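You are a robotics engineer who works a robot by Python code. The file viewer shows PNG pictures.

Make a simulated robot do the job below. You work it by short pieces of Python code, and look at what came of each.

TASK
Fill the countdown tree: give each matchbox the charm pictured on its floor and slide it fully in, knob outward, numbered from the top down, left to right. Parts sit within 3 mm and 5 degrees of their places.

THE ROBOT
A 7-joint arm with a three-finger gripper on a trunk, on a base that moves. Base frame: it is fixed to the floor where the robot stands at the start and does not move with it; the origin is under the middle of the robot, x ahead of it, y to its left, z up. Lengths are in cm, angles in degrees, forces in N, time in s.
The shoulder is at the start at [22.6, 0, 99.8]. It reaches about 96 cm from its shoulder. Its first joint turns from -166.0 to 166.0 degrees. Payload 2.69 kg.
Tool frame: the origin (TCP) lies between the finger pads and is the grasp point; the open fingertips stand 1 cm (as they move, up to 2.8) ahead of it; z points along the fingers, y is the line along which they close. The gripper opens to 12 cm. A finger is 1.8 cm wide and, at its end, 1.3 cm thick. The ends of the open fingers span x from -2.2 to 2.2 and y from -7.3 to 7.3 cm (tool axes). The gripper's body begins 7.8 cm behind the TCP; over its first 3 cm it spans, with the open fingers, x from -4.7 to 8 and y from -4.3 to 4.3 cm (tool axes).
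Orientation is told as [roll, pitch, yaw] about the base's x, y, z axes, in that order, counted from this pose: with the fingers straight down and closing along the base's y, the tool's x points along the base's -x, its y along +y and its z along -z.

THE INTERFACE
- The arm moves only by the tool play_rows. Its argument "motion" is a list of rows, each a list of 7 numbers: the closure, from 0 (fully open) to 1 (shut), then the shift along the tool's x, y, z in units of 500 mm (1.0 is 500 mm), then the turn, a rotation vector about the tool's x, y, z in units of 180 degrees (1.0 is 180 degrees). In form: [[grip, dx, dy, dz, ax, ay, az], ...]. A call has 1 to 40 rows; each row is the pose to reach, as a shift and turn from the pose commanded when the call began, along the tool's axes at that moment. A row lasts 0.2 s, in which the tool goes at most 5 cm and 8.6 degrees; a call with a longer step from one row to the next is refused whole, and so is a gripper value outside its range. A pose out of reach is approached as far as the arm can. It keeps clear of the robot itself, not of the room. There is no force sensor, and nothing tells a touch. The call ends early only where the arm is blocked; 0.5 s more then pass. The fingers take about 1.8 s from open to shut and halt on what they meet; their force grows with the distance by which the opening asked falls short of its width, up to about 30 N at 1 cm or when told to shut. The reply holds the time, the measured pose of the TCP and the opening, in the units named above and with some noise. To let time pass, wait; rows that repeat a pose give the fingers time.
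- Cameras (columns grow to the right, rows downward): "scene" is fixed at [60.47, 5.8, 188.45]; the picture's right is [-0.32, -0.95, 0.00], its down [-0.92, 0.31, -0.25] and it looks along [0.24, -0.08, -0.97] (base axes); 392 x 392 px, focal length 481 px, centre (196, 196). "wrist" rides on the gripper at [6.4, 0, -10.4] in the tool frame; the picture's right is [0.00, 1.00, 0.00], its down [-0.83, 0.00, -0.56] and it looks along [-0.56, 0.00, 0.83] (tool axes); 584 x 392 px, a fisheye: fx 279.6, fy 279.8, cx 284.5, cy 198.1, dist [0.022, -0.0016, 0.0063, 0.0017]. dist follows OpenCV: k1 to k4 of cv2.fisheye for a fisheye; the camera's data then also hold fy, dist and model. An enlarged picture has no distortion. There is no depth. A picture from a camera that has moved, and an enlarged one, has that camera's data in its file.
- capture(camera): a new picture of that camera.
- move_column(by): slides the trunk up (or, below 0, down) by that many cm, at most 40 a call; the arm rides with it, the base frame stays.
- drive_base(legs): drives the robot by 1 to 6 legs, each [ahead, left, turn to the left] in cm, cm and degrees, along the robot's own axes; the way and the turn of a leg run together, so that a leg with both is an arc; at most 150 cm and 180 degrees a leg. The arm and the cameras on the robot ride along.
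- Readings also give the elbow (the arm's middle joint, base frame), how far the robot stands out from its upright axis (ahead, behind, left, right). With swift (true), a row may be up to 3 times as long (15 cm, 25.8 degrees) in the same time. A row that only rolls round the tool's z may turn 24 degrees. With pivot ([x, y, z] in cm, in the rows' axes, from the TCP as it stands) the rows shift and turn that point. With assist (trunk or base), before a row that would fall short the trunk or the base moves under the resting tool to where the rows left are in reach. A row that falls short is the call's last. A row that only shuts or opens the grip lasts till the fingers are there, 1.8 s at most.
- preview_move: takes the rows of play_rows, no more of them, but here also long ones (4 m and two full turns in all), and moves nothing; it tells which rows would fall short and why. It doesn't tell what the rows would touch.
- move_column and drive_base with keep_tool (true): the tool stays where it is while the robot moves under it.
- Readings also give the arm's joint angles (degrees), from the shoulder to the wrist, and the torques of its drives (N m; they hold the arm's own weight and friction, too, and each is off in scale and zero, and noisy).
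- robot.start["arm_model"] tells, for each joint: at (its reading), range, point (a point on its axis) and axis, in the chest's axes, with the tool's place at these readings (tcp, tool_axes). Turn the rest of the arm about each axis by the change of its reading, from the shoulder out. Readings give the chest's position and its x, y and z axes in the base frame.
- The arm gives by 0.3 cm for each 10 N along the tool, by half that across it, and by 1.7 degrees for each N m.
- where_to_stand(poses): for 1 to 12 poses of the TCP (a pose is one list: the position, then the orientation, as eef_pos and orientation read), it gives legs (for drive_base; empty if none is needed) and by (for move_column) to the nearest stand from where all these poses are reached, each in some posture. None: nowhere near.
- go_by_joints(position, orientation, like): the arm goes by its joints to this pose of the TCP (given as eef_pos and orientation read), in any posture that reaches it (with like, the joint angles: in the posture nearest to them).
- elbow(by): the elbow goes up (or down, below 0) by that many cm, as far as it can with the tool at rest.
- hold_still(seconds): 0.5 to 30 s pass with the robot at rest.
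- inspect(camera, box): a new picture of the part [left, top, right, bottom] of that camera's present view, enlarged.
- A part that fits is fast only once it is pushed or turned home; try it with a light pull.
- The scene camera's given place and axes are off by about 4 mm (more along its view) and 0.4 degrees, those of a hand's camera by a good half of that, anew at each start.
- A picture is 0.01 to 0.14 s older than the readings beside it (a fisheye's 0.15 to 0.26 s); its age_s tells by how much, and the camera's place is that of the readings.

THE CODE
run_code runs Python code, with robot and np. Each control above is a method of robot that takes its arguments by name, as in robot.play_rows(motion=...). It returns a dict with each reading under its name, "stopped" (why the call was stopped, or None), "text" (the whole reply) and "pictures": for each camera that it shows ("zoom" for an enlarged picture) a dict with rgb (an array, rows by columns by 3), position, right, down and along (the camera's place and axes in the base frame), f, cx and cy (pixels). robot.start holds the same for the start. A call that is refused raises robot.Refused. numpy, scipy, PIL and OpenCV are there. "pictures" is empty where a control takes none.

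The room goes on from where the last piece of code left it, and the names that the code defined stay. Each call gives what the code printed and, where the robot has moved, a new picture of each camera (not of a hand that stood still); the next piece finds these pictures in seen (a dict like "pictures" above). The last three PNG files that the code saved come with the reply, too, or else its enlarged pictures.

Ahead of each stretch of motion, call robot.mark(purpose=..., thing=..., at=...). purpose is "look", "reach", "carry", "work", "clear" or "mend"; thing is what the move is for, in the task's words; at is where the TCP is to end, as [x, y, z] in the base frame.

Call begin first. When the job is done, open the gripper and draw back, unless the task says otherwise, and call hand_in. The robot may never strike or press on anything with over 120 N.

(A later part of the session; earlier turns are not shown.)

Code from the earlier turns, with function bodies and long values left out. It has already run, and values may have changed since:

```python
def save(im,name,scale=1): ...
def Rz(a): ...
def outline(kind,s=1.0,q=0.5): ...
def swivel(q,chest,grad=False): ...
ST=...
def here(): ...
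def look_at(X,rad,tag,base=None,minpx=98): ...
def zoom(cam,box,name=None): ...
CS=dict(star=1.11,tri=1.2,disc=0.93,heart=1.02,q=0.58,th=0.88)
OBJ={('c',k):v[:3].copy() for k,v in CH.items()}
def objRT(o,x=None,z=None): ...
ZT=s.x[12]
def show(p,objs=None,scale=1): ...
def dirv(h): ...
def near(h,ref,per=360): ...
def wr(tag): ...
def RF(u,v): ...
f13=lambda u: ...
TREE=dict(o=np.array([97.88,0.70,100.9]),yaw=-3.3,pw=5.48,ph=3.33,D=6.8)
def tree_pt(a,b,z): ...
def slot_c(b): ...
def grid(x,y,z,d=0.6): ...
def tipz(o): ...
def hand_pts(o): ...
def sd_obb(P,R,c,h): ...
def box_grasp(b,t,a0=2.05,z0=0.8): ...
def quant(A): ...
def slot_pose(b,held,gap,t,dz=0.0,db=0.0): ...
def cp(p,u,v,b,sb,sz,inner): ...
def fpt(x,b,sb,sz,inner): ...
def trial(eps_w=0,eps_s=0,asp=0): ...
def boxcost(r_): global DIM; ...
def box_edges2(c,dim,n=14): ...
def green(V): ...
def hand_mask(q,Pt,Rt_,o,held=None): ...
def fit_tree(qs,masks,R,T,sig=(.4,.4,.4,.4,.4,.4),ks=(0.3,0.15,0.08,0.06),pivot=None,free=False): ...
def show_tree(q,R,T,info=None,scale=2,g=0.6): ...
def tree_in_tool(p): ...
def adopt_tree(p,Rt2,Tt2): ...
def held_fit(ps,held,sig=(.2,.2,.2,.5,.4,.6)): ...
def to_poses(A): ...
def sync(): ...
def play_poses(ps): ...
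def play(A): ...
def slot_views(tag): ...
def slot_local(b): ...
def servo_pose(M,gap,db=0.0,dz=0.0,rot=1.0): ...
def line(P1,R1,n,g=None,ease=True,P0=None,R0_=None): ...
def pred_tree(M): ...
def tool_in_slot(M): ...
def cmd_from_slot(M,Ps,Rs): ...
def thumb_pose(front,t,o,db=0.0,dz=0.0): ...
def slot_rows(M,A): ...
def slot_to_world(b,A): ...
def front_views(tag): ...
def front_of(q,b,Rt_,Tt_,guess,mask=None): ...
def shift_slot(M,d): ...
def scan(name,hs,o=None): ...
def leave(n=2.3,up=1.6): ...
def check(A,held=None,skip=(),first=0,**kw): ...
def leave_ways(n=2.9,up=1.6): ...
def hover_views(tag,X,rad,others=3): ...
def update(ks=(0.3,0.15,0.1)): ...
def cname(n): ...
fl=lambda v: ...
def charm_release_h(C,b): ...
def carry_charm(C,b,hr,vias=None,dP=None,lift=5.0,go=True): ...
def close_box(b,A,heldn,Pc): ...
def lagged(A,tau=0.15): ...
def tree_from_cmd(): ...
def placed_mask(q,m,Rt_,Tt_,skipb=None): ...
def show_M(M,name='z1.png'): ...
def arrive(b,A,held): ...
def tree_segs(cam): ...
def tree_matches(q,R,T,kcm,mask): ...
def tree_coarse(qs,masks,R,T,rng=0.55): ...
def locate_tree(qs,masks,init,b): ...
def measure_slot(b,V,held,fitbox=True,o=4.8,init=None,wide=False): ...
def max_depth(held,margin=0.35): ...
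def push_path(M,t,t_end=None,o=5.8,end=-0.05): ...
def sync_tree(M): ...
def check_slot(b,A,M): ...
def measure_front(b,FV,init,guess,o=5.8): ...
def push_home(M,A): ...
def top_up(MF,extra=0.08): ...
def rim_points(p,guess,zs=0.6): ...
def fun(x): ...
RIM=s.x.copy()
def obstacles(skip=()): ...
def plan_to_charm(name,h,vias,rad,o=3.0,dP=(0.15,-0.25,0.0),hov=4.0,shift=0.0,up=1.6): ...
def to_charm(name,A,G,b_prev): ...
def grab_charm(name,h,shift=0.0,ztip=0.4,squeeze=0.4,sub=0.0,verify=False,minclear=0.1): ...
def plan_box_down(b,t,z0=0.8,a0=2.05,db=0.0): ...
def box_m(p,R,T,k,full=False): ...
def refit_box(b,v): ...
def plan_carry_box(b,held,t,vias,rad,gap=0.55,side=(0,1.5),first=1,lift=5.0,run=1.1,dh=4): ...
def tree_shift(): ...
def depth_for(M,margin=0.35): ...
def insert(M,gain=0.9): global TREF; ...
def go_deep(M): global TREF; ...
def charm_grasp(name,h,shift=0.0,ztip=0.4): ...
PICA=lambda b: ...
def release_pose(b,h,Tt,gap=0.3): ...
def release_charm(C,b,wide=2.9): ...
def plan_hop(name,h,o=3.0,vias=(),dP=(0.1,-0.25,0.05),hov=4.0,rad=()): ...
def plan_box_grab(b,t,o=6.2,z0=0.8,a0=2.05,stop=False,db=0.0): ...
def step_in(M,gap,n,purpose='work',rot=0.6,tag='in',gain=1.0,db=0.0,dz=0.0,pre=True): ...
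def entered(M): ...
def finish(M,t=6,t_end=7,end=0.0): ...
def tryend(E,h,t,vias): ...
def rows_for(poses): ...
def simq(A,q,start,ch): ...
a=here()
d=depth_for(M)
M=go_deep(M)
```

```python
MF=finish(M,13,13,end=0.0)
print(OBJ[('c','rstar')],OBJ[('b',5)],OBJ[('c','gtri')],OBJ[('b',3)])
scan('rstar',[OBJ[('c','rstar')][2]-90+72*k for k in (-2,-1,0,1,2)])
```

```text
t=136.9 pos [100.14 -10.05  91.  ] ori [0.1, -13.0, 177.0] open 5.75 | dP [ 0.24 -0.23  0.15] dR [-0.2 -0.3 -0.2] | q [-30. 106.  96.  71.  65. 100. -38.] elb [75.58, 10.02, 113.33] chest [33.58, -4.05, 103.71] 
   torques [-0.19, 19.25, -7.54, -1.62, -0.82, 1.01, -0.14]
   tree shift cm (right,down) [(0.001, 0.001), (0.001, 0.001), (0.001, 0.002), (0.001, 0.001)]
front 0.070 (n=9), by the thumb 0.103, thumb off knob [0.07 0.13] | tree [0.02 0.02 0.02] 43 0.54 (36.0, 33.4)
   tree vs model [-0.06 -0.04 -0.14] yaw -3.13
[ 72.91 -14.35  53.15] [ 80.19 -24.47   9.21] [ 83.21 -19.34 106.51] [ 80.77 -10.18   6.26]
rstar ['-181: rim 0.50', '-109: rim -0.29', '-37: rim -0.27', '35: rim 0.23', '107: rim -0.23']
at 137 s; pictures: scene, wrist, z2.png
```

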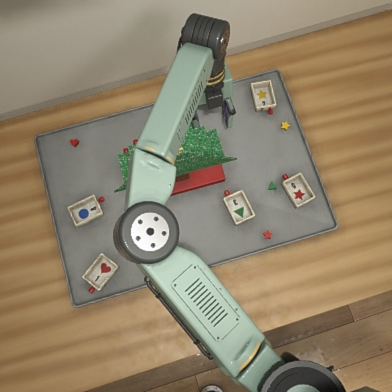

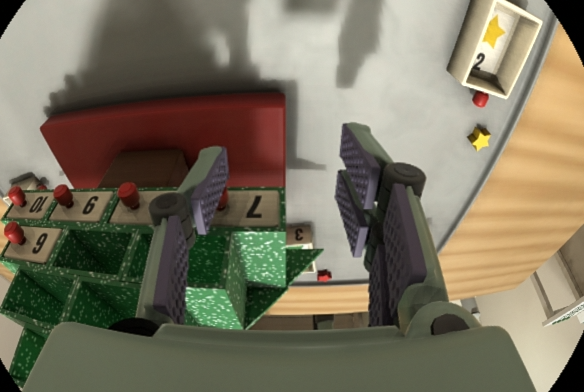

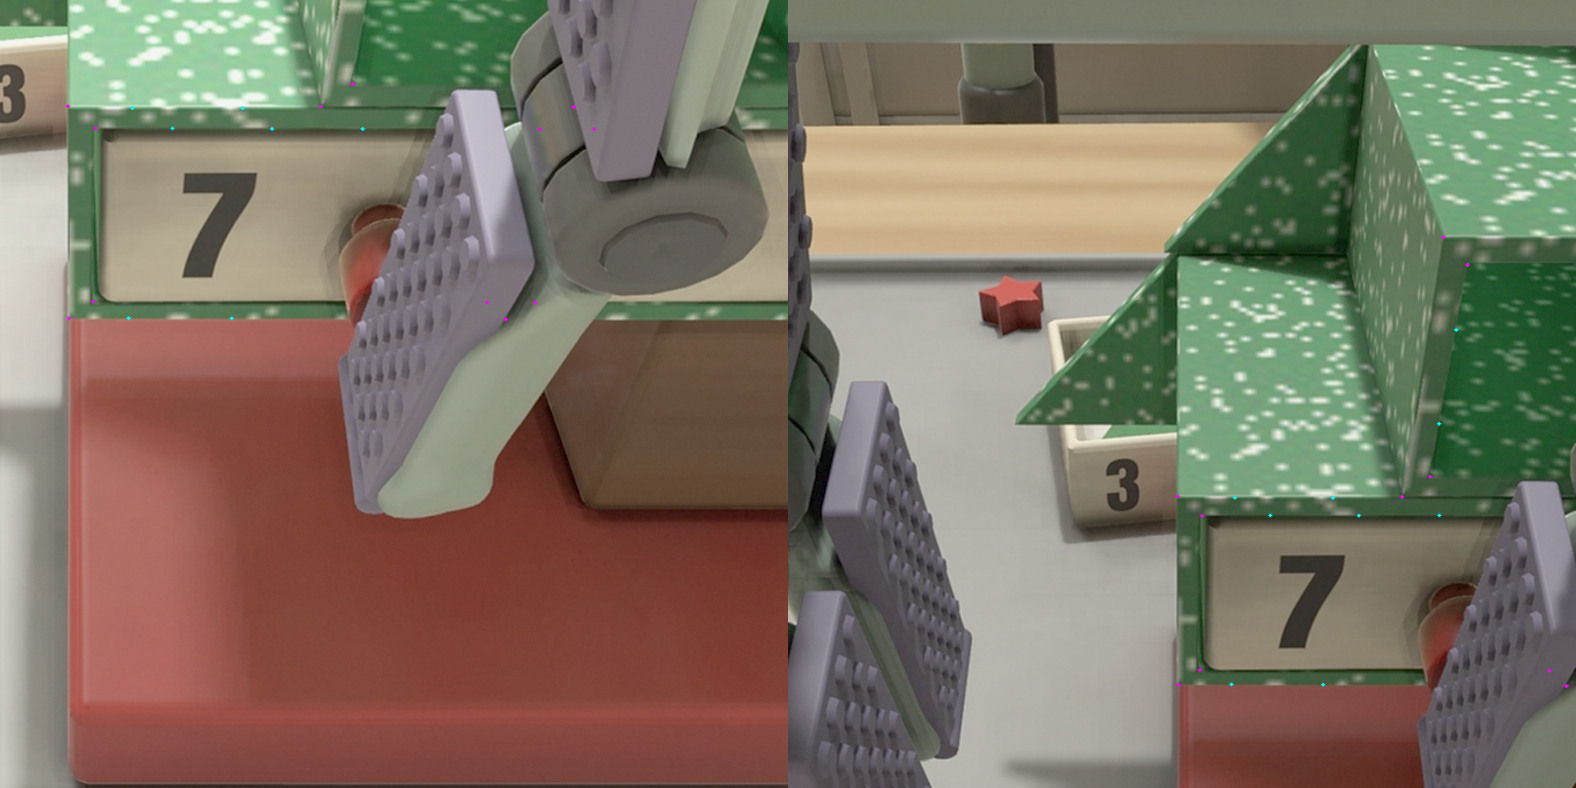

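```python
h=OBJ[('c','rstar')][2]-90+72
A,G,cl=plan_to_charm('rstar',h,[[101.5,-18.5,93.5,3,6,4.8],[89,-23,93,17,0,3.4]],[4,8],o=2.8,up=1.8)
print(np.round(A,1))
```

```text
15 rows; every row is in reach
clear: finger-knob7 1.73@0, finger-3 2.96@12, finger-rstar 3.29@13, finger-row4 3.31@0, body-row2 3.49@0, finger-rim 3.54@13 | arm [('star', (4.56, 0.0)), ('wall', (6.27, 1.0))]
   q min [ -53.  106.   82.   61.   65.   82. -121.] max [-23. 110.  97. 139.  72. 102. -34.] ikerr 0.00 sw 75
clear: finger-knob7 1.96@0, finger-3 2.96@24, finger-rstar 3.30@28, finger-row4 3.54@0 | arm []
[[100.4  -9.8  90.8  -2.8  13.3   5.8]
 [101.7  -9.9  91.5  -2.8  13.2   5.8]
 [102.4 -11.5  92.8  -1.7  11.8   5.6]
 [101.9 -14.9  93.1   0.6   8.9   5.2]
 [100.3 -18.3  93.4   4.    5.9   4.7]
 [ 97.  -20.1  93.3   8.    3.9   4.3]
 [ 93.4 -21.3  93.1  12.    2.2   3.9]
 [ 89.7 -21.6  92.7  16.2   1.    3.6]
 [ 86.1 -20.9  91.9  20.2   0.2   3.3]
 [ 82.7 -19.5  90.9  24.    0.    3.2]
 [ 79.5 -17.8  89.9  27.5   0.    3.1]
 [ 76.6 -16.1  88.9  30.8   0.    2.9]
 [ 74.4 -15.   88.2  33.2   0.    2.9]
 [ 73.1 -14.3  87.7  34.7   0.    2.8]
 [ 72.7 -14.   87.6  35.2   0.    2.8]]
at 137 s; pictures: scene, wrist
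```

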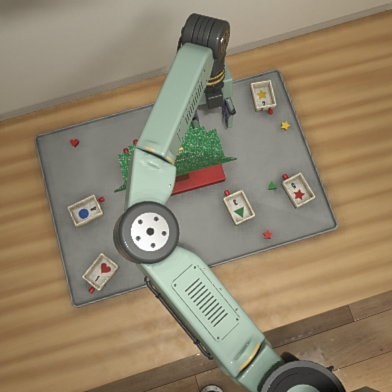

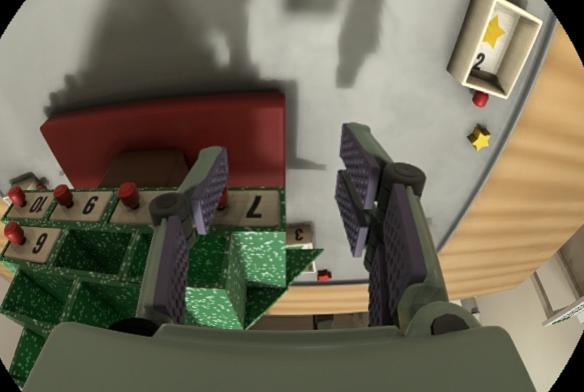

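```python
to_charm('rstar',A,G,7)
print(RIM)
h=near(OBJ[('c','rstar')][2]-90,35,72); scan('rstar',[h],2.8)
```

```text
t=140.3 pos [ 72.6  -14.29  87.56] ori [0.3, 0.1, -144.9] open 2.86 | dP [-0.1  -0.27 -0.03] dR [-0.19 -0.25 -0.05] | q [ -54.  107.   81.  140.   73.   83. -122.] elb [67.17, 21.51, 114.77] chest [33.66, -3.92, 103.49] 
151 med res px 0.29 S [-0.58 -0.03 -0.35 -0.25 -0.24  0.21] W [ 0.13 -0.25  0.09  0.06 -0.24  0.06] sdW [0.02 0.03 0.03 0.05 0.05 0.05] ZT 80.39+-0.05 bias [-0.31 -0.32] {'L': 6.642, 'W': 4.838, 'H': 2.596, 't': 0.3, 'r': 0.08, 'rv': 0.25, 'rt': 0.14, 'rb': 0.15, 'star': 1.107, 'tri': 1.221, 'disc': 0.932, 'heart': 1.051, 'q': 0.58, 'th': 1.066}
stop noise [-0.04 -0.06  0.02  0.03  0.06  0.06] offs [ 0.01 -0.27  0.07] [-0.24 -0.57 -0.11]
[ 72.9  -14.36  53.  ]
[20.71 20.8  30.85 30.66 -2.04  0.6 ]
rstar ['35: rim 0.35']
at 140 s; pictures: scene, wrist, z3.png
```

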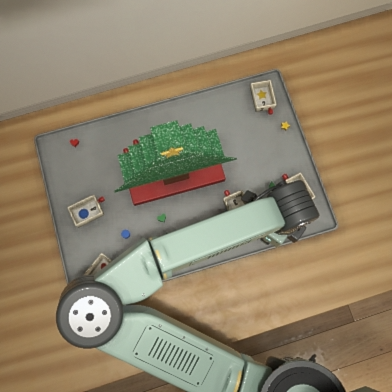

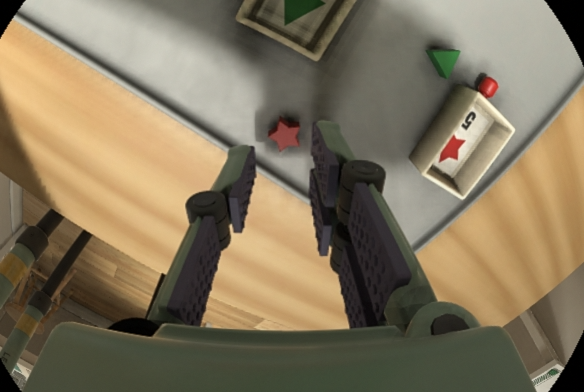

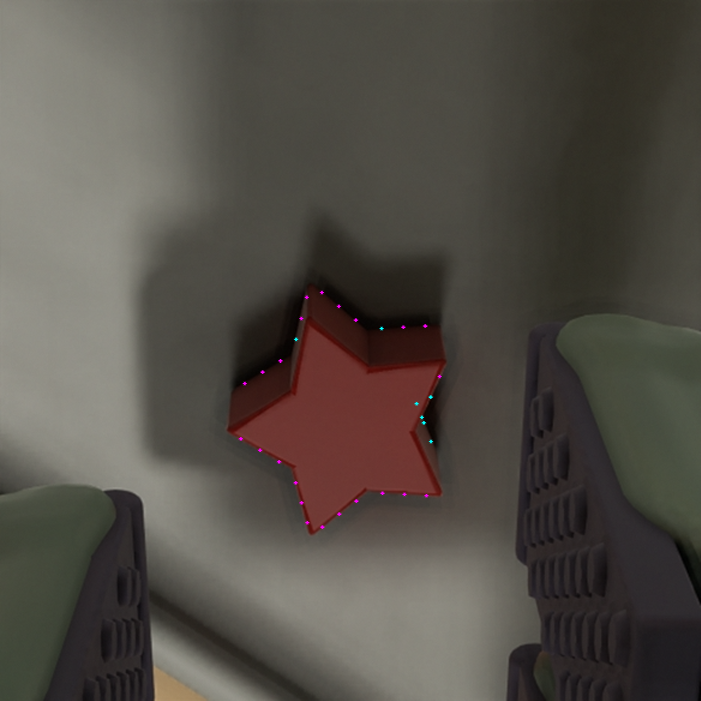

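```python
C=grab_charm('rstar',h,verify=True); print(C['ok'])
C['href']=h; hr=charm_release_h(C,5); print(hr)
```

```text
clear: finger-rim 0.35@5, finger-floor 0.39@5, finger-3 2.62@5, link-3 3.07@5 | arm [('star', (14.16, 5.0)), ('panel', (15.06, 5.0))]
   q min [ -53.  105.   81.  139.   72.   80. -123.] max [ -52.  107.   88.  140.   79.   83. -122.] ikerr 0.00 sw 77
t=141.6 pos [ 72.89 -14.22  83.64] ori [0.2, 0.1, -144.9] open 2.86 | dP [ 0.06 -0.21  0.12] dR [-0.11 -0.2   0.02] | q [ -52.  104.   88.  140.   80.   80. -123.] elb [67.92, 21.54, 112.62] chest [33.71, -3.98, 103.69] 
before closing: off [-0.09  0.02  0.09] turn 0.1 20
t=142.4 pos [ 72.89 -14.22  83.65] ori [0.3, 0.1, -144.9] open 2.06 | dP [ 0.06 -0.21  0.13] dR [-0.19 -0.25  0.02] | q [ -52.  104.   88.  140.   80.   80. -123.] elb [67.92, 21.54, 112.62] chest [33.71, -3.98, 103.69] 
width 2.00 opening 2.06 | charm in tool [-0.15  0.09  3.22] moved [-0.14  0.07 -0.02  0.02  0.03  0.26] 20
True
26.934336434128056
at 142 s; pictures: scene, wrist, z1.png
```

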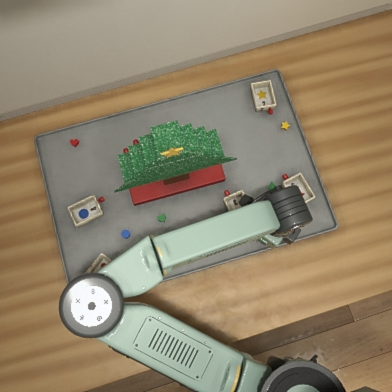

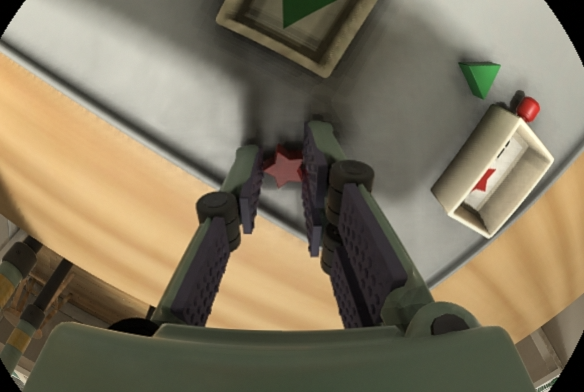

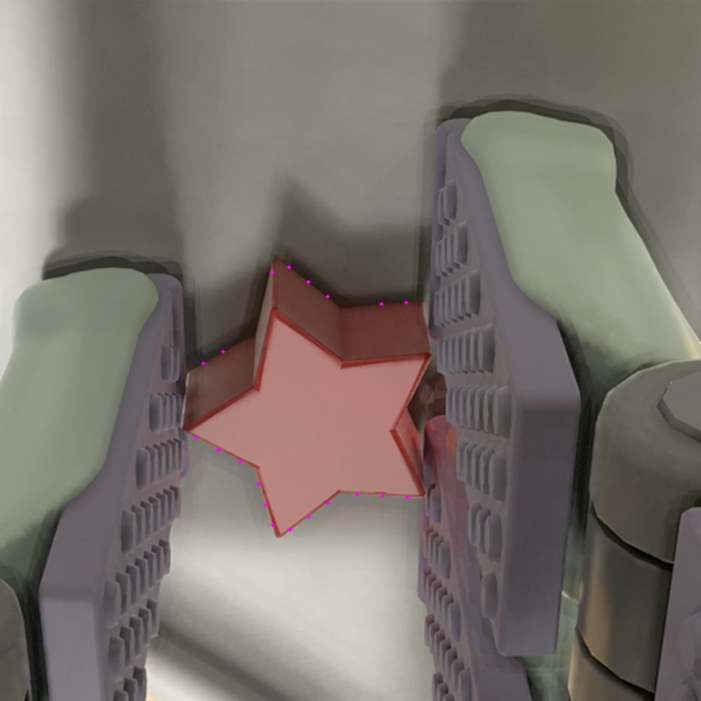

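```python
carry_charm(C,5,hr,dP=np.array([0.08,-0.25,0.07]))
```

```text
clear: finger-5 0.41@7, finger-rim 0.74@0, finger-k5 2.06@7, finger-3 2.61@0, link-3 3.57@0 | arm [('star', (9.45, 7.0)), ('panel', (11.51, 7.0))]
   q min [ -52.  105.   81.  121.   72.   81. -123.] max [ -32.  107.   89.  140.   78.   84. -116.] ikerr 0.00 sw 77
8 rows
t=144.4 pos [ 79.44 -24.4   85.96] ori [0.1, -0.2, -153.5] open 2.06 | dP [ 0.07 -0.18 -0.16] dR [-0.18  0.13 -0.54] | q [ -32.  106.   89.  121.   76.   83. -115.] elb [74.9, 11.7, 113.05] chest [33.59, -4.0, 103.49] 
154 med res px 0.29 S [-0.6  -0.04 -0.36 -0.25 -0.23  0.2 ] W [ 0.12 -0.25  0.09  0.06 -0.24  0.05] sdW [0.02 0.03 0.03 0.05 0.05 0.05] ZT 80.38+-0.05 bias [-0.31 -0.32] {'L': 6.643, 'W': 4.837, 'H': 2.595, 't': 0.3, 'r': 0.08, 'rv': 0.25, 'rt': 0.14, 'rb': 0.15, 'star': 1.108, 'tri': 1.222, 'disc': 0.933, 'heart': 1.051, 'q': 0.58, 'th': 1.065}
stop noise [-0.06  0.09 -0.08 -0.09 -0.03 -0.14] offs [ 0.1  -0.19  0.07] [-0.2   0.   -0.32]
charm in box frame [-0.83  0.05  2.59] tips over rim 0.41
at 144 s; pictures: scene, wrist, z2.png
```

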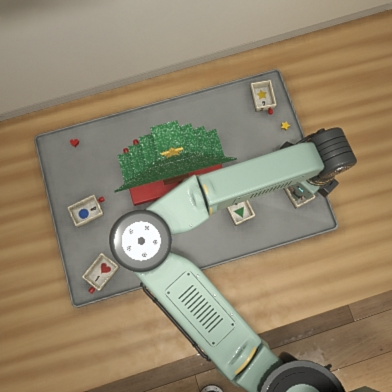

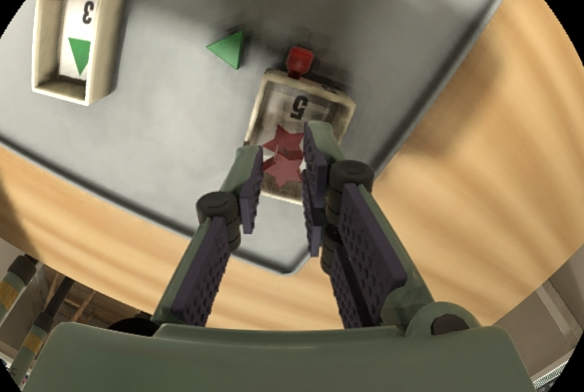

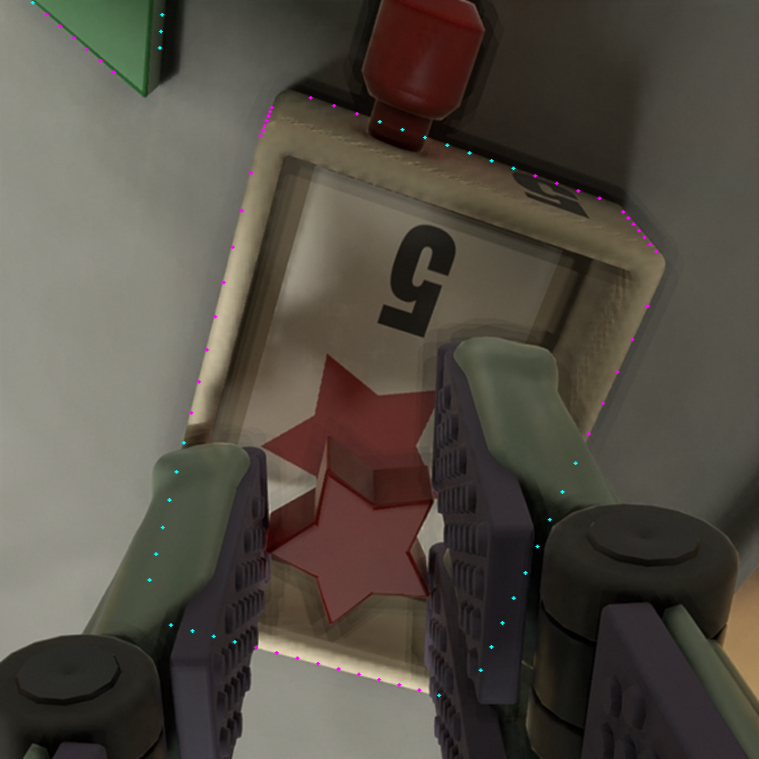

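```python
print(PICA(5)); release_charm(C,5,3.0)
wr('after5'); v=look_at(np.r_[OBJ[('b',5)][:2],ZT+1.5],4.6,'after5'); R_,T_,info=refit_box(5,v); save(show(v,scale=1.3),'z2.png')
A,heldn,Pc,res=plan_box_grab(5,6,o=6.2,z0=0.7,a0=2.15)
```

```text
-0.85
t=144.9 pos [ 79.43 -24.41  85.95] ori [0.1, -0.2, -153.5] open 3.05 | dP [ 0.06 -0.19 -0.17] dR [-0.18  0.13 -0.54] | q [ -32.  106.   89.  121.   76.   83. -115.] elb [74.9, 11.7, 113.05] chest [33.59, -4.01, 103.49] 
box 5 refit [ 0.09  0.03  0.05 -0.03  0.02  0.18] 43 0.29
clear: finger-gtri -0.26@6, finger-5 0.53@0, finger-floor 0.59@6, finger-rim 1.48@6, finger-k5 1.59@6 | arm [('star', (6.23, 6.0)), ('panel', (8.03, 6.0))]
   q min [ -32.  103.   89.  112.   70.   82. -113.] max [-31. 106.  93. 120.  75.  84. -88.] ikerr 0.00 sw 77
at 145 s; pictures: scene, wrist, z2.png
```

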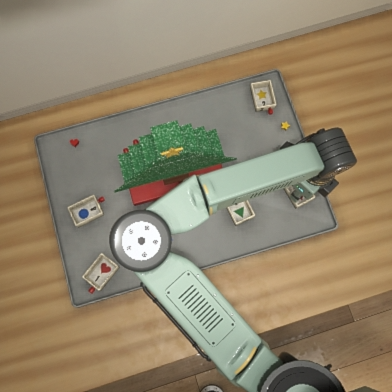

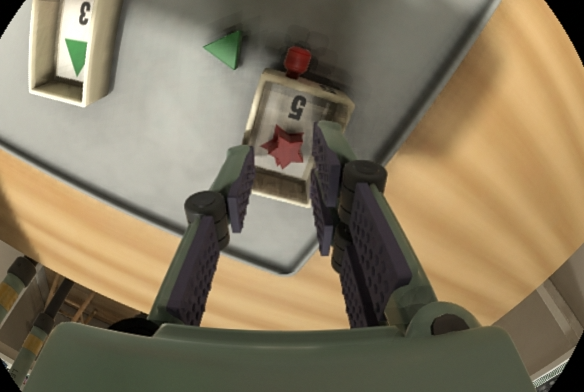

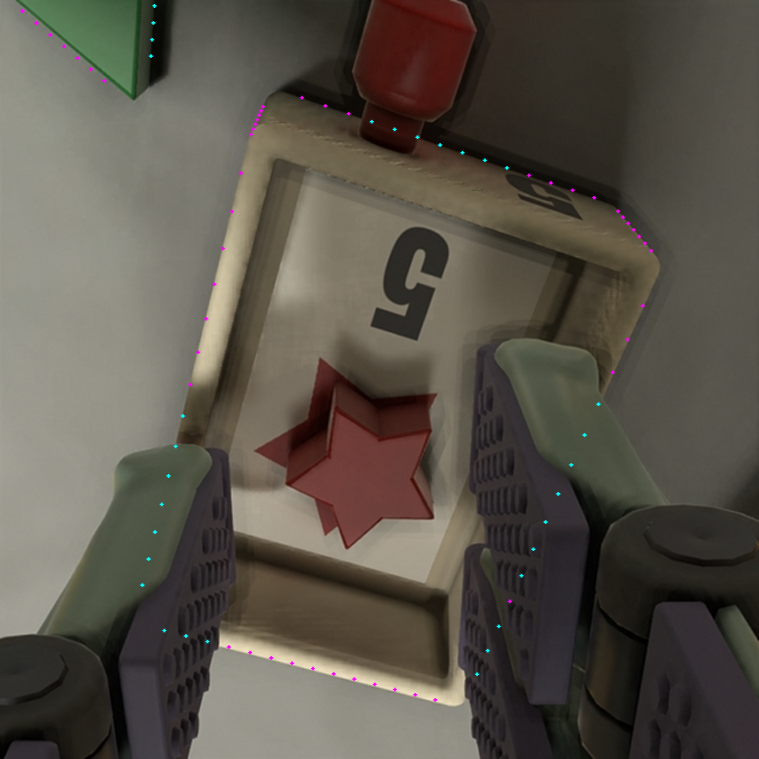

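```python
print([o for o in obstacles() if 'gtri' in o[0]])
c=OBJ[('c','gtri')]; O=outline('tri',CS['tri'],CS['q'])@Rz(c[2])[:2,:2].T+c[:2]
R5,T5=objRT(('b',5)); print((np.c_[O,np.full(len(O),ZT)]-T5)@R5)
for a0,z0,o in ((1.8,0.8,6.0),(1.6,0.8,6.0),(1.5,0.8,6.0),(1.4,0.8,6.0)):
    A,heldn,Pc,res=plan_box_grab(5,6,o=o,z0=z0,a0=a0); print(a0,'depth',max_depth(heldn))
scan('gtri',[16.5,136.5,-103.5])
```

```text
[('gtri', array([[-0.28, -0.96,  0.  ],
       [ 0.96, -0.28,  0.  ],
       [ 0.  ,  0.  ,  1.  ]]), array([ 83.22, -19.35,  80.93]), [0.95, 0.95, 0.55])]
[[3.57 5.76 0.  ]
 [2.75 3.81 0.  ]
 [4.85 4.07 0.  ]]
clear: finger-gtri 0.11@6, finger-5 0.53@0, finger-floor 0.67@6, finger-rim 1.52@6, finger-k5 1.55@6 | arm [('star', (6.42, 6.0)), ('panel', (8.22, 6.0))]
   q min [ -32.  103.   89.  112.   70.   82. -113.] max [-31. 106.  93. 120.  75.  84. -89.] ikerr 0.00 sw 77
1.8 depth 2.5620518301897954
clear: finger-gtri 0.30@5, finger-5 0.53@0, finger-floor 0.67@6, finger-rim 1.48@6, finger-k5 1.62@6 | arm [('star', (6.5, 6.0)), ('panel', (8.3, 6.0))]
   q min [ -32.  104.   89.  112.   70.   82. -113.] max [-31. 106.  93. 120.  75.  84. -89.] ikerr 0.00 sw 77
1.6 depth 2.362051830189805
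clear: finger-gtri 0.40@5, finger-5 0.53@0, finger-floor 0.67@6, finger-rim 1.46@6, finger-k5 1.67@6 | arm [('star', (6.54, 6.0)), ('panel', (8.34, 6.0))]
   q min [ -32.  104.   89.  113.   70.   82. -113.] max [-31. 106.  93. 120.  75.  84. -89.] ikerr 0.00 sw 77
1.5 depth 2.2620518301897965
clear: finger-gtri 0.50@5, finger-5 0.52@0, finger-floor 0.67@6, finger-rim 1.44@6, finger-k5 1.71@6 | arm [('star', (6.58, 6.0)), ('panel', (8.38, 6.0))]
   q min [ -32.  104.   89.  113.   70.   82. -113.] max [-31. 106.  93. 120.  75.  84. -90.] ikerr 0.00 sw 77
1.4 depth 2.1620518301898013
gtri ['16: 5 -0.59', '136: 5 -0.44', '-104: 5 0.59']
at 145 s; pictures: none, as the robot has not moved
```

```python
A,heldn,Pc,res=plan_box_grab(5,6,o=6.0,z0=0.8,a0=1.6)
HELD=close_box(5,A,heldn,Pc)
A=plan_carry_box(5,HELD,6,[[94,-24,92,5],[104.8,-19,95,0],[105.0,-6,95.3,-2]],[8,6,3],side=(-1.5,0.5),lift=5.0)
print(np.round(A[:,:5],1))
```

```text
clear: finger-gtri 0.30@5, finger-5 0.53@0, finger-floor 0.67@6, finger-rim 1.48@6, finger-k5 1.62@6 | arm [('star', (6.5, 6.0)), ('panel', (8.3, 6.0))]
   q min [ -32.  104.   89.  112.   70.   82. -113.] max [-31. 106.  93. 120.  75.  84. -89.] ikerr 0.00 sw 77
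t=147.4 pos [ 82.01 -24.17  83.8 ] ori [0.0, -5.9, -170.7] open 4.79 | dP [-0.04 -0.23 -0.07] dR [ 0.02 -0.1  -0.2 ] | q [-31. 100.  91. 113.  75.  85. -90.] elb [75.8, 11.28, 109.86] chest [33.59, -4.01, 103.49] 
box in hand: moved [-0.02  0.02  0.14  0.13  0.29 -0.12] [0.01 0.01 0.01] 118 0.38 opening 4.79
21 rows; every row is in reach
clear: finger-gtri 0.35@0, box-row3 0.56@20, box-row2 0.65@20, box-row4 0.66@20, box-gtri 1.25@0, box-knob8 1.49@18, box-knob9 1.64@18.5 | arm [('star', (5.82, 0.0)), ('wall', (6.09, 10.0))]
   q min [-38. 101.  86.  57.  70.  86. -89.] max [-18. 106.  92. 112.  74. 102. -25.] ikerr 0.00 sw 81
clear: finger-gtri 0.51@0, box-row3 0.57@43, box-row2 0.66@43, box-row4 0.67@43, box-gtri 1.26@0, box-knob8 1.49@40 | arm []
[[ 82.1 -23.9  84.6   9.    6. ]
 [ 82.1 -23.9  86.6   7.3   6. ]
 [ 83.7 -24.   89.2   5.5   6. ]
 [ 87.1 -24.   90.2   5.3   6. ]
 [ 90.5 -23.9  91.1   5.    6. ]
 [ 93.9 -23.4  92.    4.4   6. ]
 [ 97.1 -22.4  92.9   3.4   6. ]
 [100.2 -21.1  93.7   2.1   6. ]
 [102.9 -18.9  94.5   0.7   6. ]
 [104.5 -15.9  95.   -0.3   6. ]
 [104.9 -12.4  95.2  -1.    6. ]
 [105.   -8.9  95.2  -1.6   6. ]
 [104.8  -5.4  95.3  -2.1   6. ]
 [104.5  -2.6  95.2  -2.5   6. ]
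 [104.3  -0.9  95.1  -2.7   6. ]
 [104.3  -0.3  95.   -2.7   6. ]
 [104.3   0.2  94.9  -2.7   6. ]
 [104.2   0.7  94.8  -2.7   6. ]
 [103.8   0.9  94.7  -2.7   6. ]
 [103.4   0.9  94.7  -2.7   6. ]
 [103.2   0.9  94.7  -2.7   6. ]]
at 147 s; pictures: scene, wrist, z1.png
```

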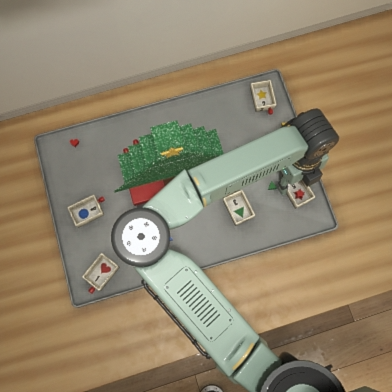

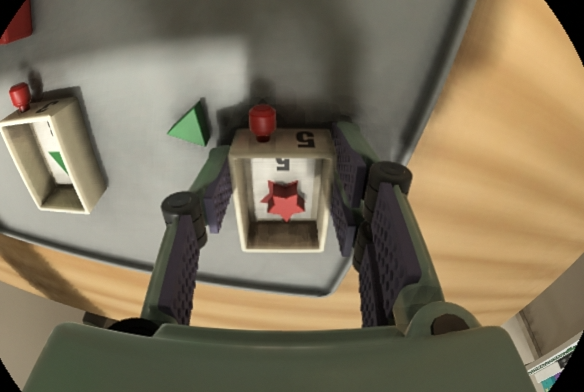

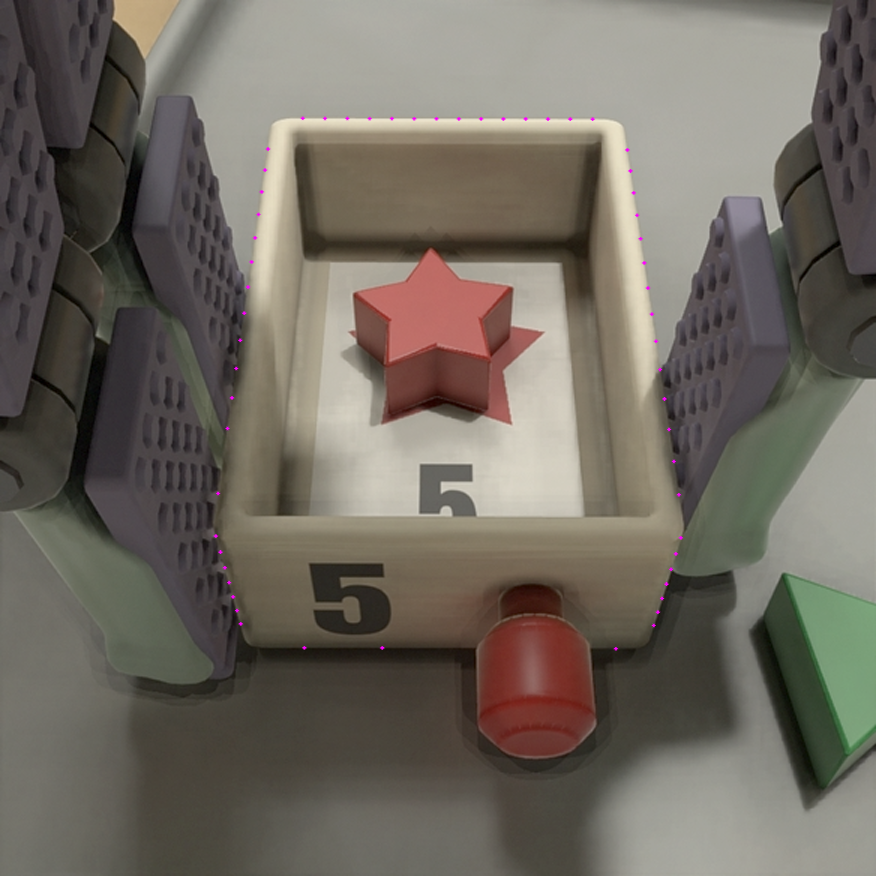

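```python
M=arrive(5,A,HELD); TREF=zoom('scene',[175,125,245,195]); print('swivel',swivel(np.array(ST['last']['joint angles']),np.array(ST['last']['chest position'])))
```

```text
t=151.9 pos [103.44   0.59  94.79] ori [-0.2, -5.8, 177.0] open 4.79 | dP [ 0.23 -0.31  0.1 ] dR [ 0.19 -0.21 -0.29] | q [-39. 105.  88.  67.  75. 103. -27.] elb [73.16, 14.98, 113.04] chest [33.59, -4.01, 103.49] 
box back in slot frame (out,right,up) [0.629 0.041 0.036] turn [ 0.284  0.072 -0.236] | tree off [-0.072 -0.047 -0.037] [-0.177  0.093  0.293] sd [0.024 0.006 0.019] 23/24 0.60 (20.1, 16.2) | box [ 0.009  0.     0.006 -0.021 -0.127  0.056] 114 0.34
swivel 83.38784451920402
at 152 s; pictures: scene, wrist, z1.png
```

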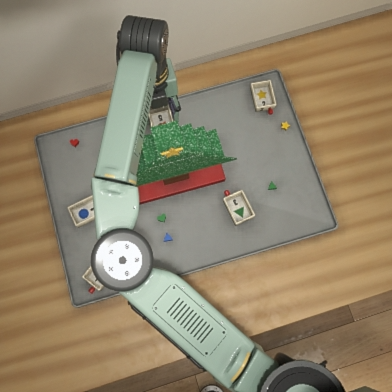

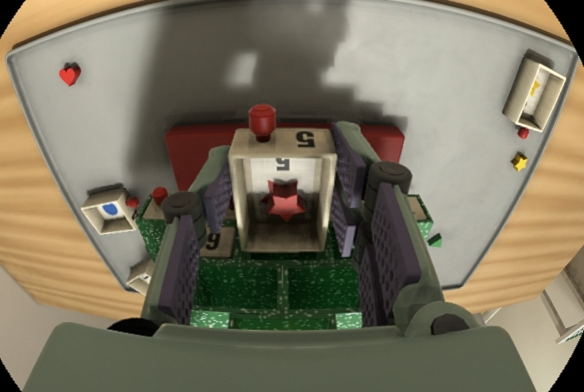

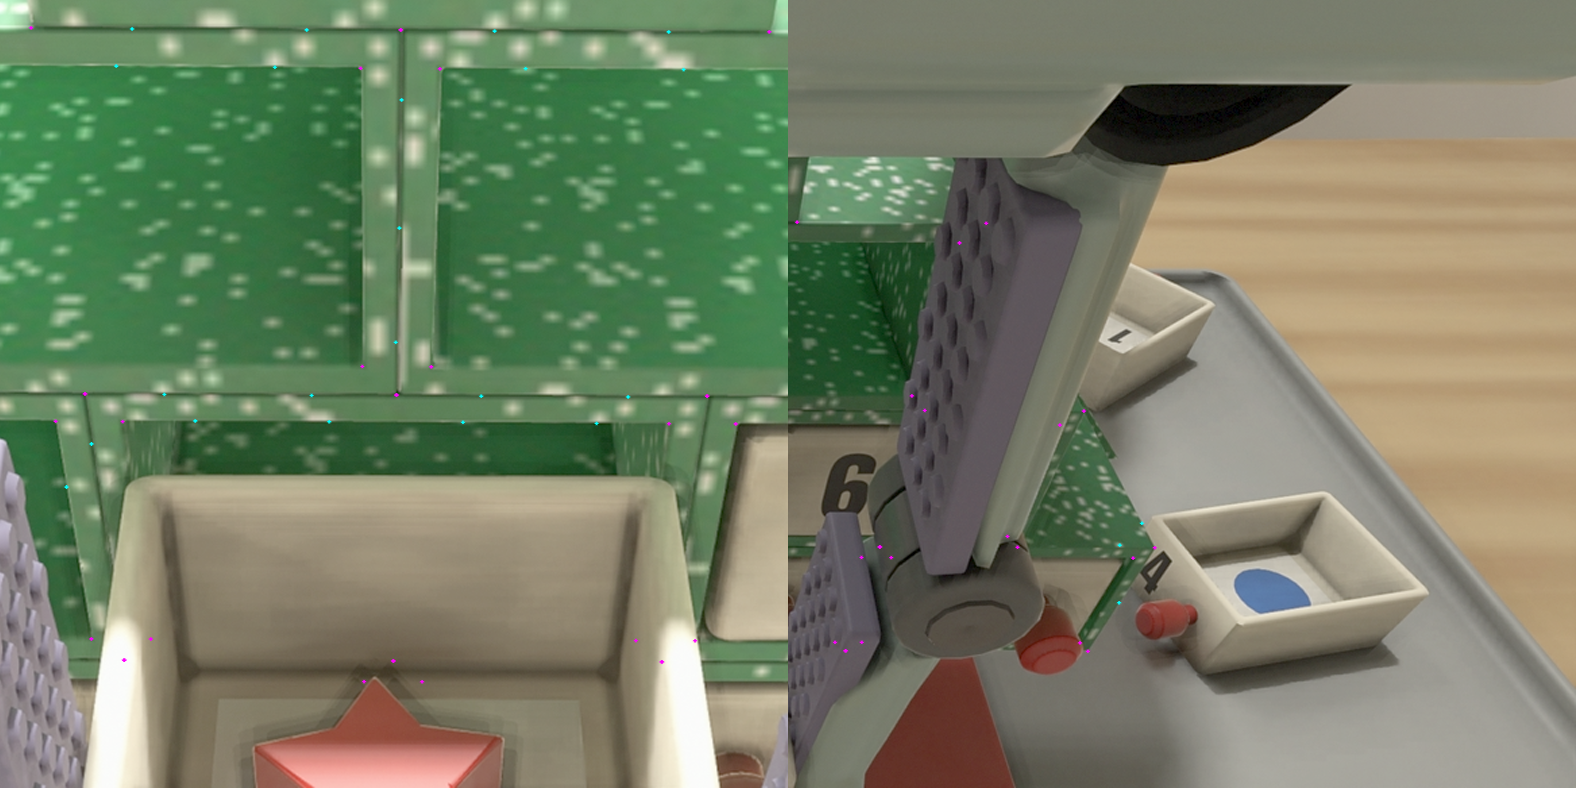

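```python
M=step_in(M,-0.45,3,gain=0.75,dz=0.03); print(entered(M))
if entered(M):
    a=here(); d=depth_for(M); a[:3]-=dirv(TREE['yaw'])*(d+M['e'][0]); r=check(np.array([a]),skip=('floor',))
    if r[0][1][0]>0.2: M=go_deep(M); check_slot(5,push_path(M,6,7,end=0.0),M)
```

```text
t=153.2 pos [102.15   0.62  94.8 ] ori [0.2, -5.7, 176.9] open 4.79 | dP [ 0.02 -0.32  0.1 ] dR [-0.04 -0.26 -0.49] | q [-41. 105.  87.  70.  74. 102. -28.] elb [72.21, 15.74, 112.55] chest [33.6, -4.01, 103.49] 
   torques [-0.95, 20.88, -8.68, -1.91, -0.3, 0.31, 0.01]
box back in slot frame (out,right,up) [-0.48  -0.039  0.024] turn [-0.201  0.006 -0.174] | tree off [0.03  0.05  0.015] [0.315 0.023 0.079] sd [0.014 0.009 0.015] 16/19 0.63 (14.8, 10.8)
   tree shift cm (right,down) [(0.0, 0.0), (0.0, 0.0), (0.001, 0.0), (0.0, 0.0)]
True
clear: finger-row3 0.32@1, link-row2 0.51@1, finger-row2 0.55@0, link-row1 0.67@0, finger-row1 1.15@1, finger-row4 1.24@1 | arm [('star', (7.66, 0.0)), ('panel', (10.9, 0.0))]
   q min [-43. 105.  87.  75.  73. 102. -31.] max [-43. 105.  87.  75.  73. 102. -31.] ikerr 0.00 sw 84
depth 2.373055003261144
t=154.6 pos [100.38   0.71  94.67] ori [0.5, -6.0, 177.0] open 4.79 | dP [ 0.14 -0.35 -0.04] dR [-0.39  0.06 -0.41] | q [-44. 104.  85.  76.  74. 103. -31.] elb [71.64, 17.51, 112.59] chest [33.69, -4.04, 103.67] 
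   torques [-0.61, 20.18, -8.5, -1.44, -0.27, 0.19, -0.02]
box back in slot frame (out,right,up) [-2.414  0.033  0.06 ] turn [-0.194  0.038 -0.072] | tree off [ 0.041 -0.043 -0.024] [ 0.053 -0.034 -0.05 ] sd [0.009 0.01  0.009] 15/19 0.51 (22.3, 16.9)
   tree shift cm (right,down) [(0.0, -0.0), (-0.0, -0.0), (0.0, 0.0), (-0.0, -0.001)]
clear: finger-row3 0.23@14, link-row2 0.49@0, finger-row2 0.51@14, link-row1 0.88@0, finger-row4 1.01@14, finger-row1 1.03@0 | arm [('star', (6.05, 7.0)), ('wall', (6.11, 6.0))]
   q min [-43. 103.  85.  60.  74. 103. -34.] max [-33. 104.  88.  75.  77. 104. -24.] ikerr 0.00 sw 85
at 155 s; pictures: scene, wrist, z1.png
```

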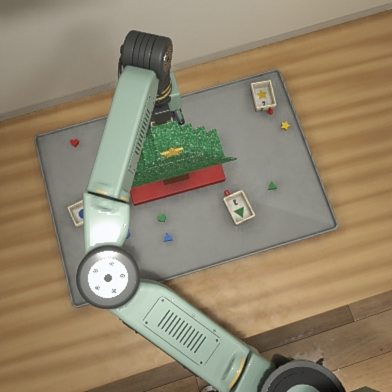

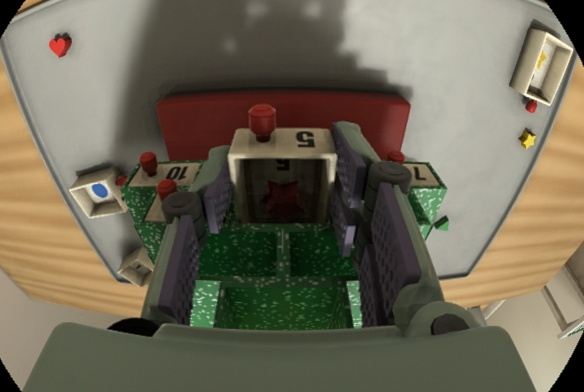

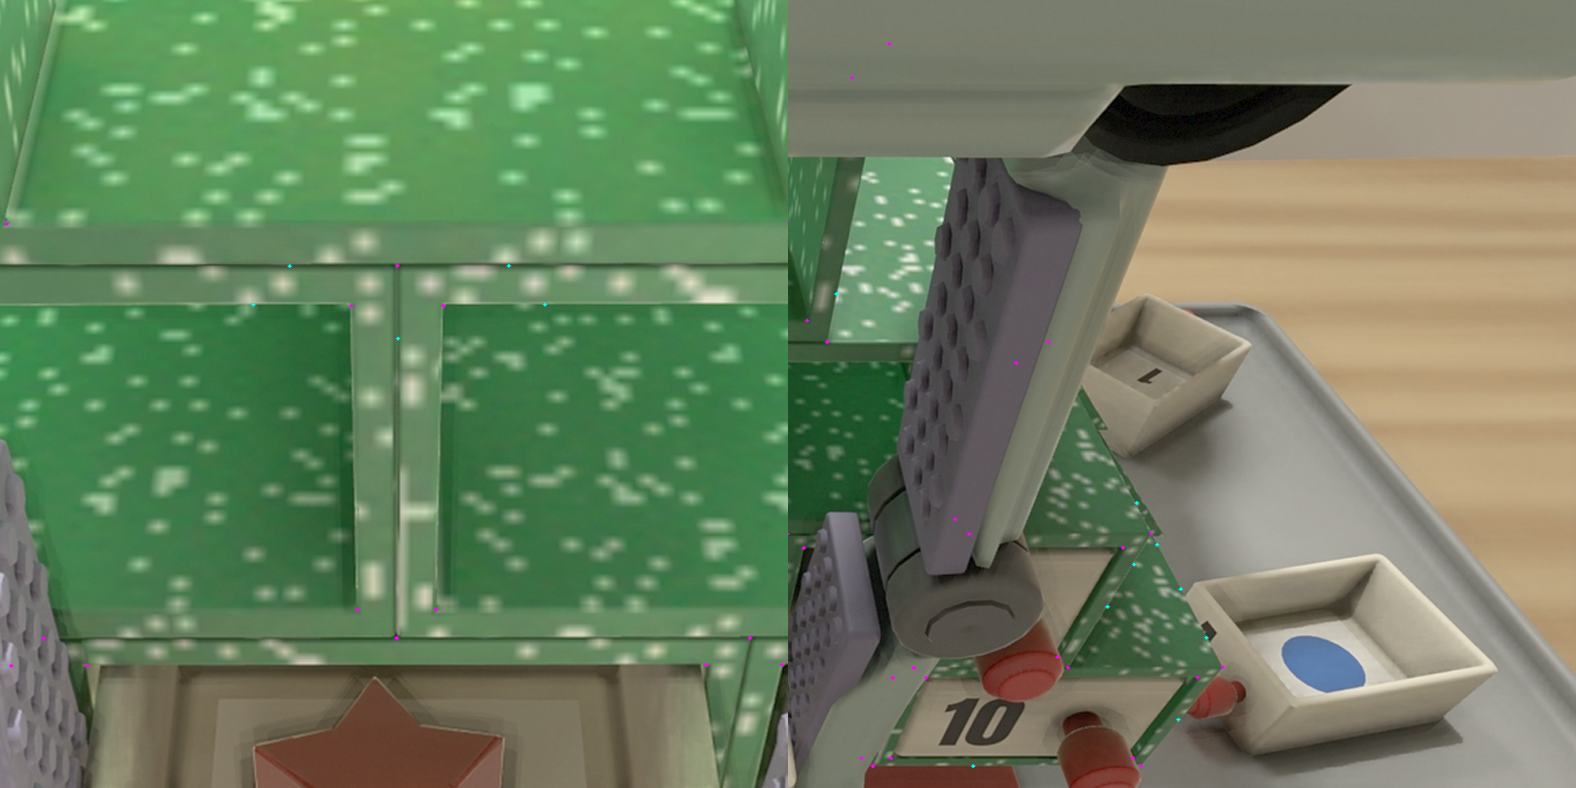

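```python
MF=finish(M,6,7,end=0.0)
print(OBJ[('c','bdisc')],OBJ[('b',4)]); scan('bdisc',[-120,-100,-81.7,-60,-40])
```

```text
t=157.9 pos [100.29  -1.93  94.26] ori [-0.2, -6.6, 177.2] open 5.83 | dP [ 0.21 -0.32 -0.02] dR [-0.01 -0.48 -0.3 ] | q [-41. 104.  86.  76.  74. 103. -34.] elb [72.08, 16.6, 112.43] chest [33.71, -4.05, 103.67] 
   torques [-0.48, 20.1, -8.68, -1.23, -0.58, 0.92, -0.1]
   tree shift cm (right,down) [(0.0, 0.001), (0.0, 0.0), (0.001, 0.001), (0.0, 0.001)]
front 0.033 (n=9), by the thumb 0.053, thumb off knob [-0.06  0.05] | tree [0.01 0.   0.01] 69 0.61 (57.4, 41.6)
   tree vs model [-0.04  0.01 -0.1 ] yaw -2.84
[ 83.42  16.06 -36.13] [ 91.22  23.06 -81.65]
bdisc ['-120: 1 3.01', '-100: 1 3.04', '-82: 1 3.41', '-60: panel 2.26', '-40: panel 0.58']
at 158 s; pictures: scene, wrist, z2.png
```

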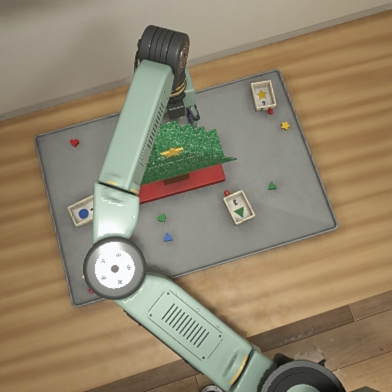

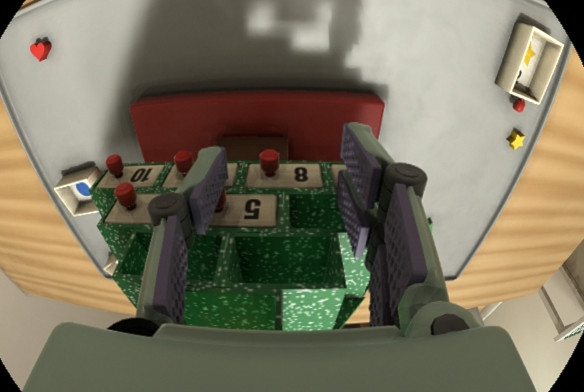

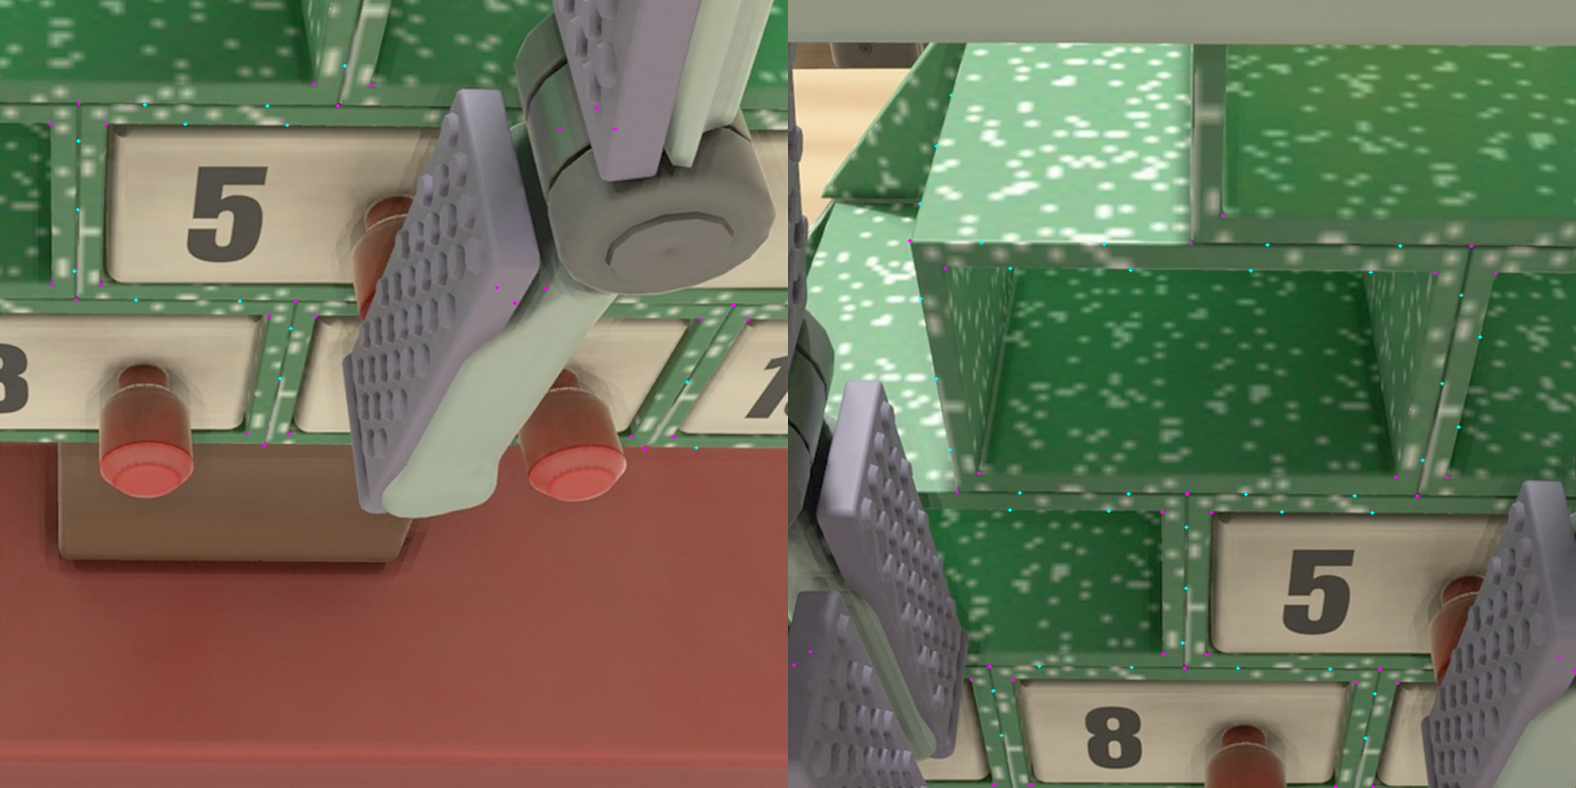

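```python
h=-82
A,G,cl=plan_to_charm('bdisc',h,[[103.6,17.5,97.3,-15,5,4.8],[89,22.5,95,-55,0,3.2]],[7,7],o=2.9,up=2.2)
print(np.round(A,1))
```

```text
17 rows; every row is in reach
clear: finger-knob5 1.60@2.5, finger-knob6 1.62@3.5, finger-row3 1.98@4.5, finger-row2 2.31@0, link-row2 2.49@0, link-row1 2.63@3 | arm [('star', (7.09, 0.0)), ('wall', (8.03, 1.0))]
   q min [-84. 100.  83.  59.  74.  90. -31.] max [-37. 106.  88. 114.  79. 106.  52.] ikerr 0.00 sw 84
clear: finger-knob6 1.45@7, finger-knob5 1.54@4, finger-row3 1.70@8, finger-row2 2.41@6 | arm []
[[100.6  -1.6  94.3  -2.5   7.1   5.8]
 [101.9  -1.7  95.2  -2.5   7.1   5.8]
 [102.9  -0.   96.5  -3.6   6.9   5.7]
 [103.    3.8  96.7  -6.1   6.5   5.5]
 [103.2   7.8  96.9  -8.7   6.1   5.3]
 [103.3  11.7  97.  -11.4   5.6   5.1]
 [102.3  15.6  97.  -16.7   4.9   4.8]
 [100.   18.3  96.7 -24.5   3.8   4.4]
 [ 97.2  19.7  96.3 -32.4   2.8   4.1]
 [ 94.4  20.6  95.8 -40.3   1.9   3.8]
 [ 91.7  21.1  95.  -48.3   1.1   3.5]
 [ 89.3  20.9  93.9 -56.2   0.5   3.3]
 [ 87.2  20.1  92.3 -64.1   0.1   3.1]
 [ 85.4  18.6  90.4 -71.8   0.    3. ]
 [ 84.2  17.4  88.8 -77.5   0.    3. ]
 [ 83.5  16.6  87.9 -80.9   0.    2.9]
 [ 83.3  16.3  87.6 -82.    0.    2.9]]
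at 158 s; pictures: scene, wrist
```

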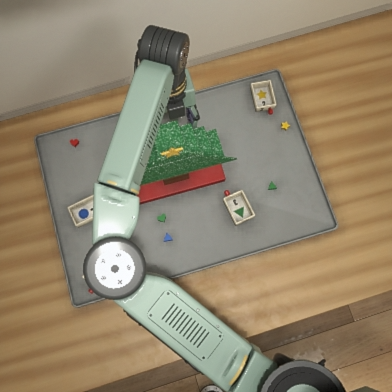

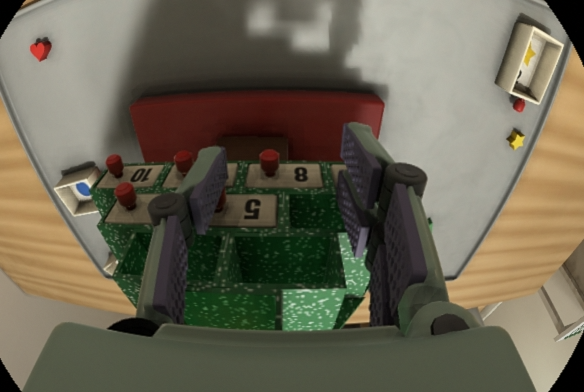

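```python
to_charm('bdisc',A,G,5)
```

```text
t=161.9 pos [83.51 16.16 87.59] ori [0.0, 0.1, 97.4] open 2.87 | dP [ 0.24 -0.15  0.01] dR [-0.1  -0.01 -0.6 ] | q [-84.  97.  83. 114.  81.  94.  52.] elb [50.75, 31.31, 108.26] chest [33.69, -4.04, 103.65] 
156 med res px 0.29 S [-0.58 -0.03 -0.34 -0.25 -0.24  0.2 ] W [ 0.13 -0.24  0.09  0.07 -0.25  0.04] sdW [0.02 0.03 0.03 0.05 0.05 0.05] ZT 80.39+-0.05 bias [-0.33 -0.33] {'L': 6.642, 'W': 4.837, 'H': 2.594, 't': 0.3, 'r': 0.08, 'rv': 0.25, 'rt': 0.14, 'rb': 0.15, 'star': 1.109, 'tri': 1.224, 'disc': 0.936, 'heart': 1.052, 'q': 0.58, 'th': 1.064}
stop noise [-0.04 -0.03  0.17 -0.04 -0.07 -0.03] offs [ 0.29 -0.23  0.09] [-0.13 -0.12 -0.42]
[ 83.42  16.06 -23.86]
at 162 s; pictures: scene, wrist, z3.png
```

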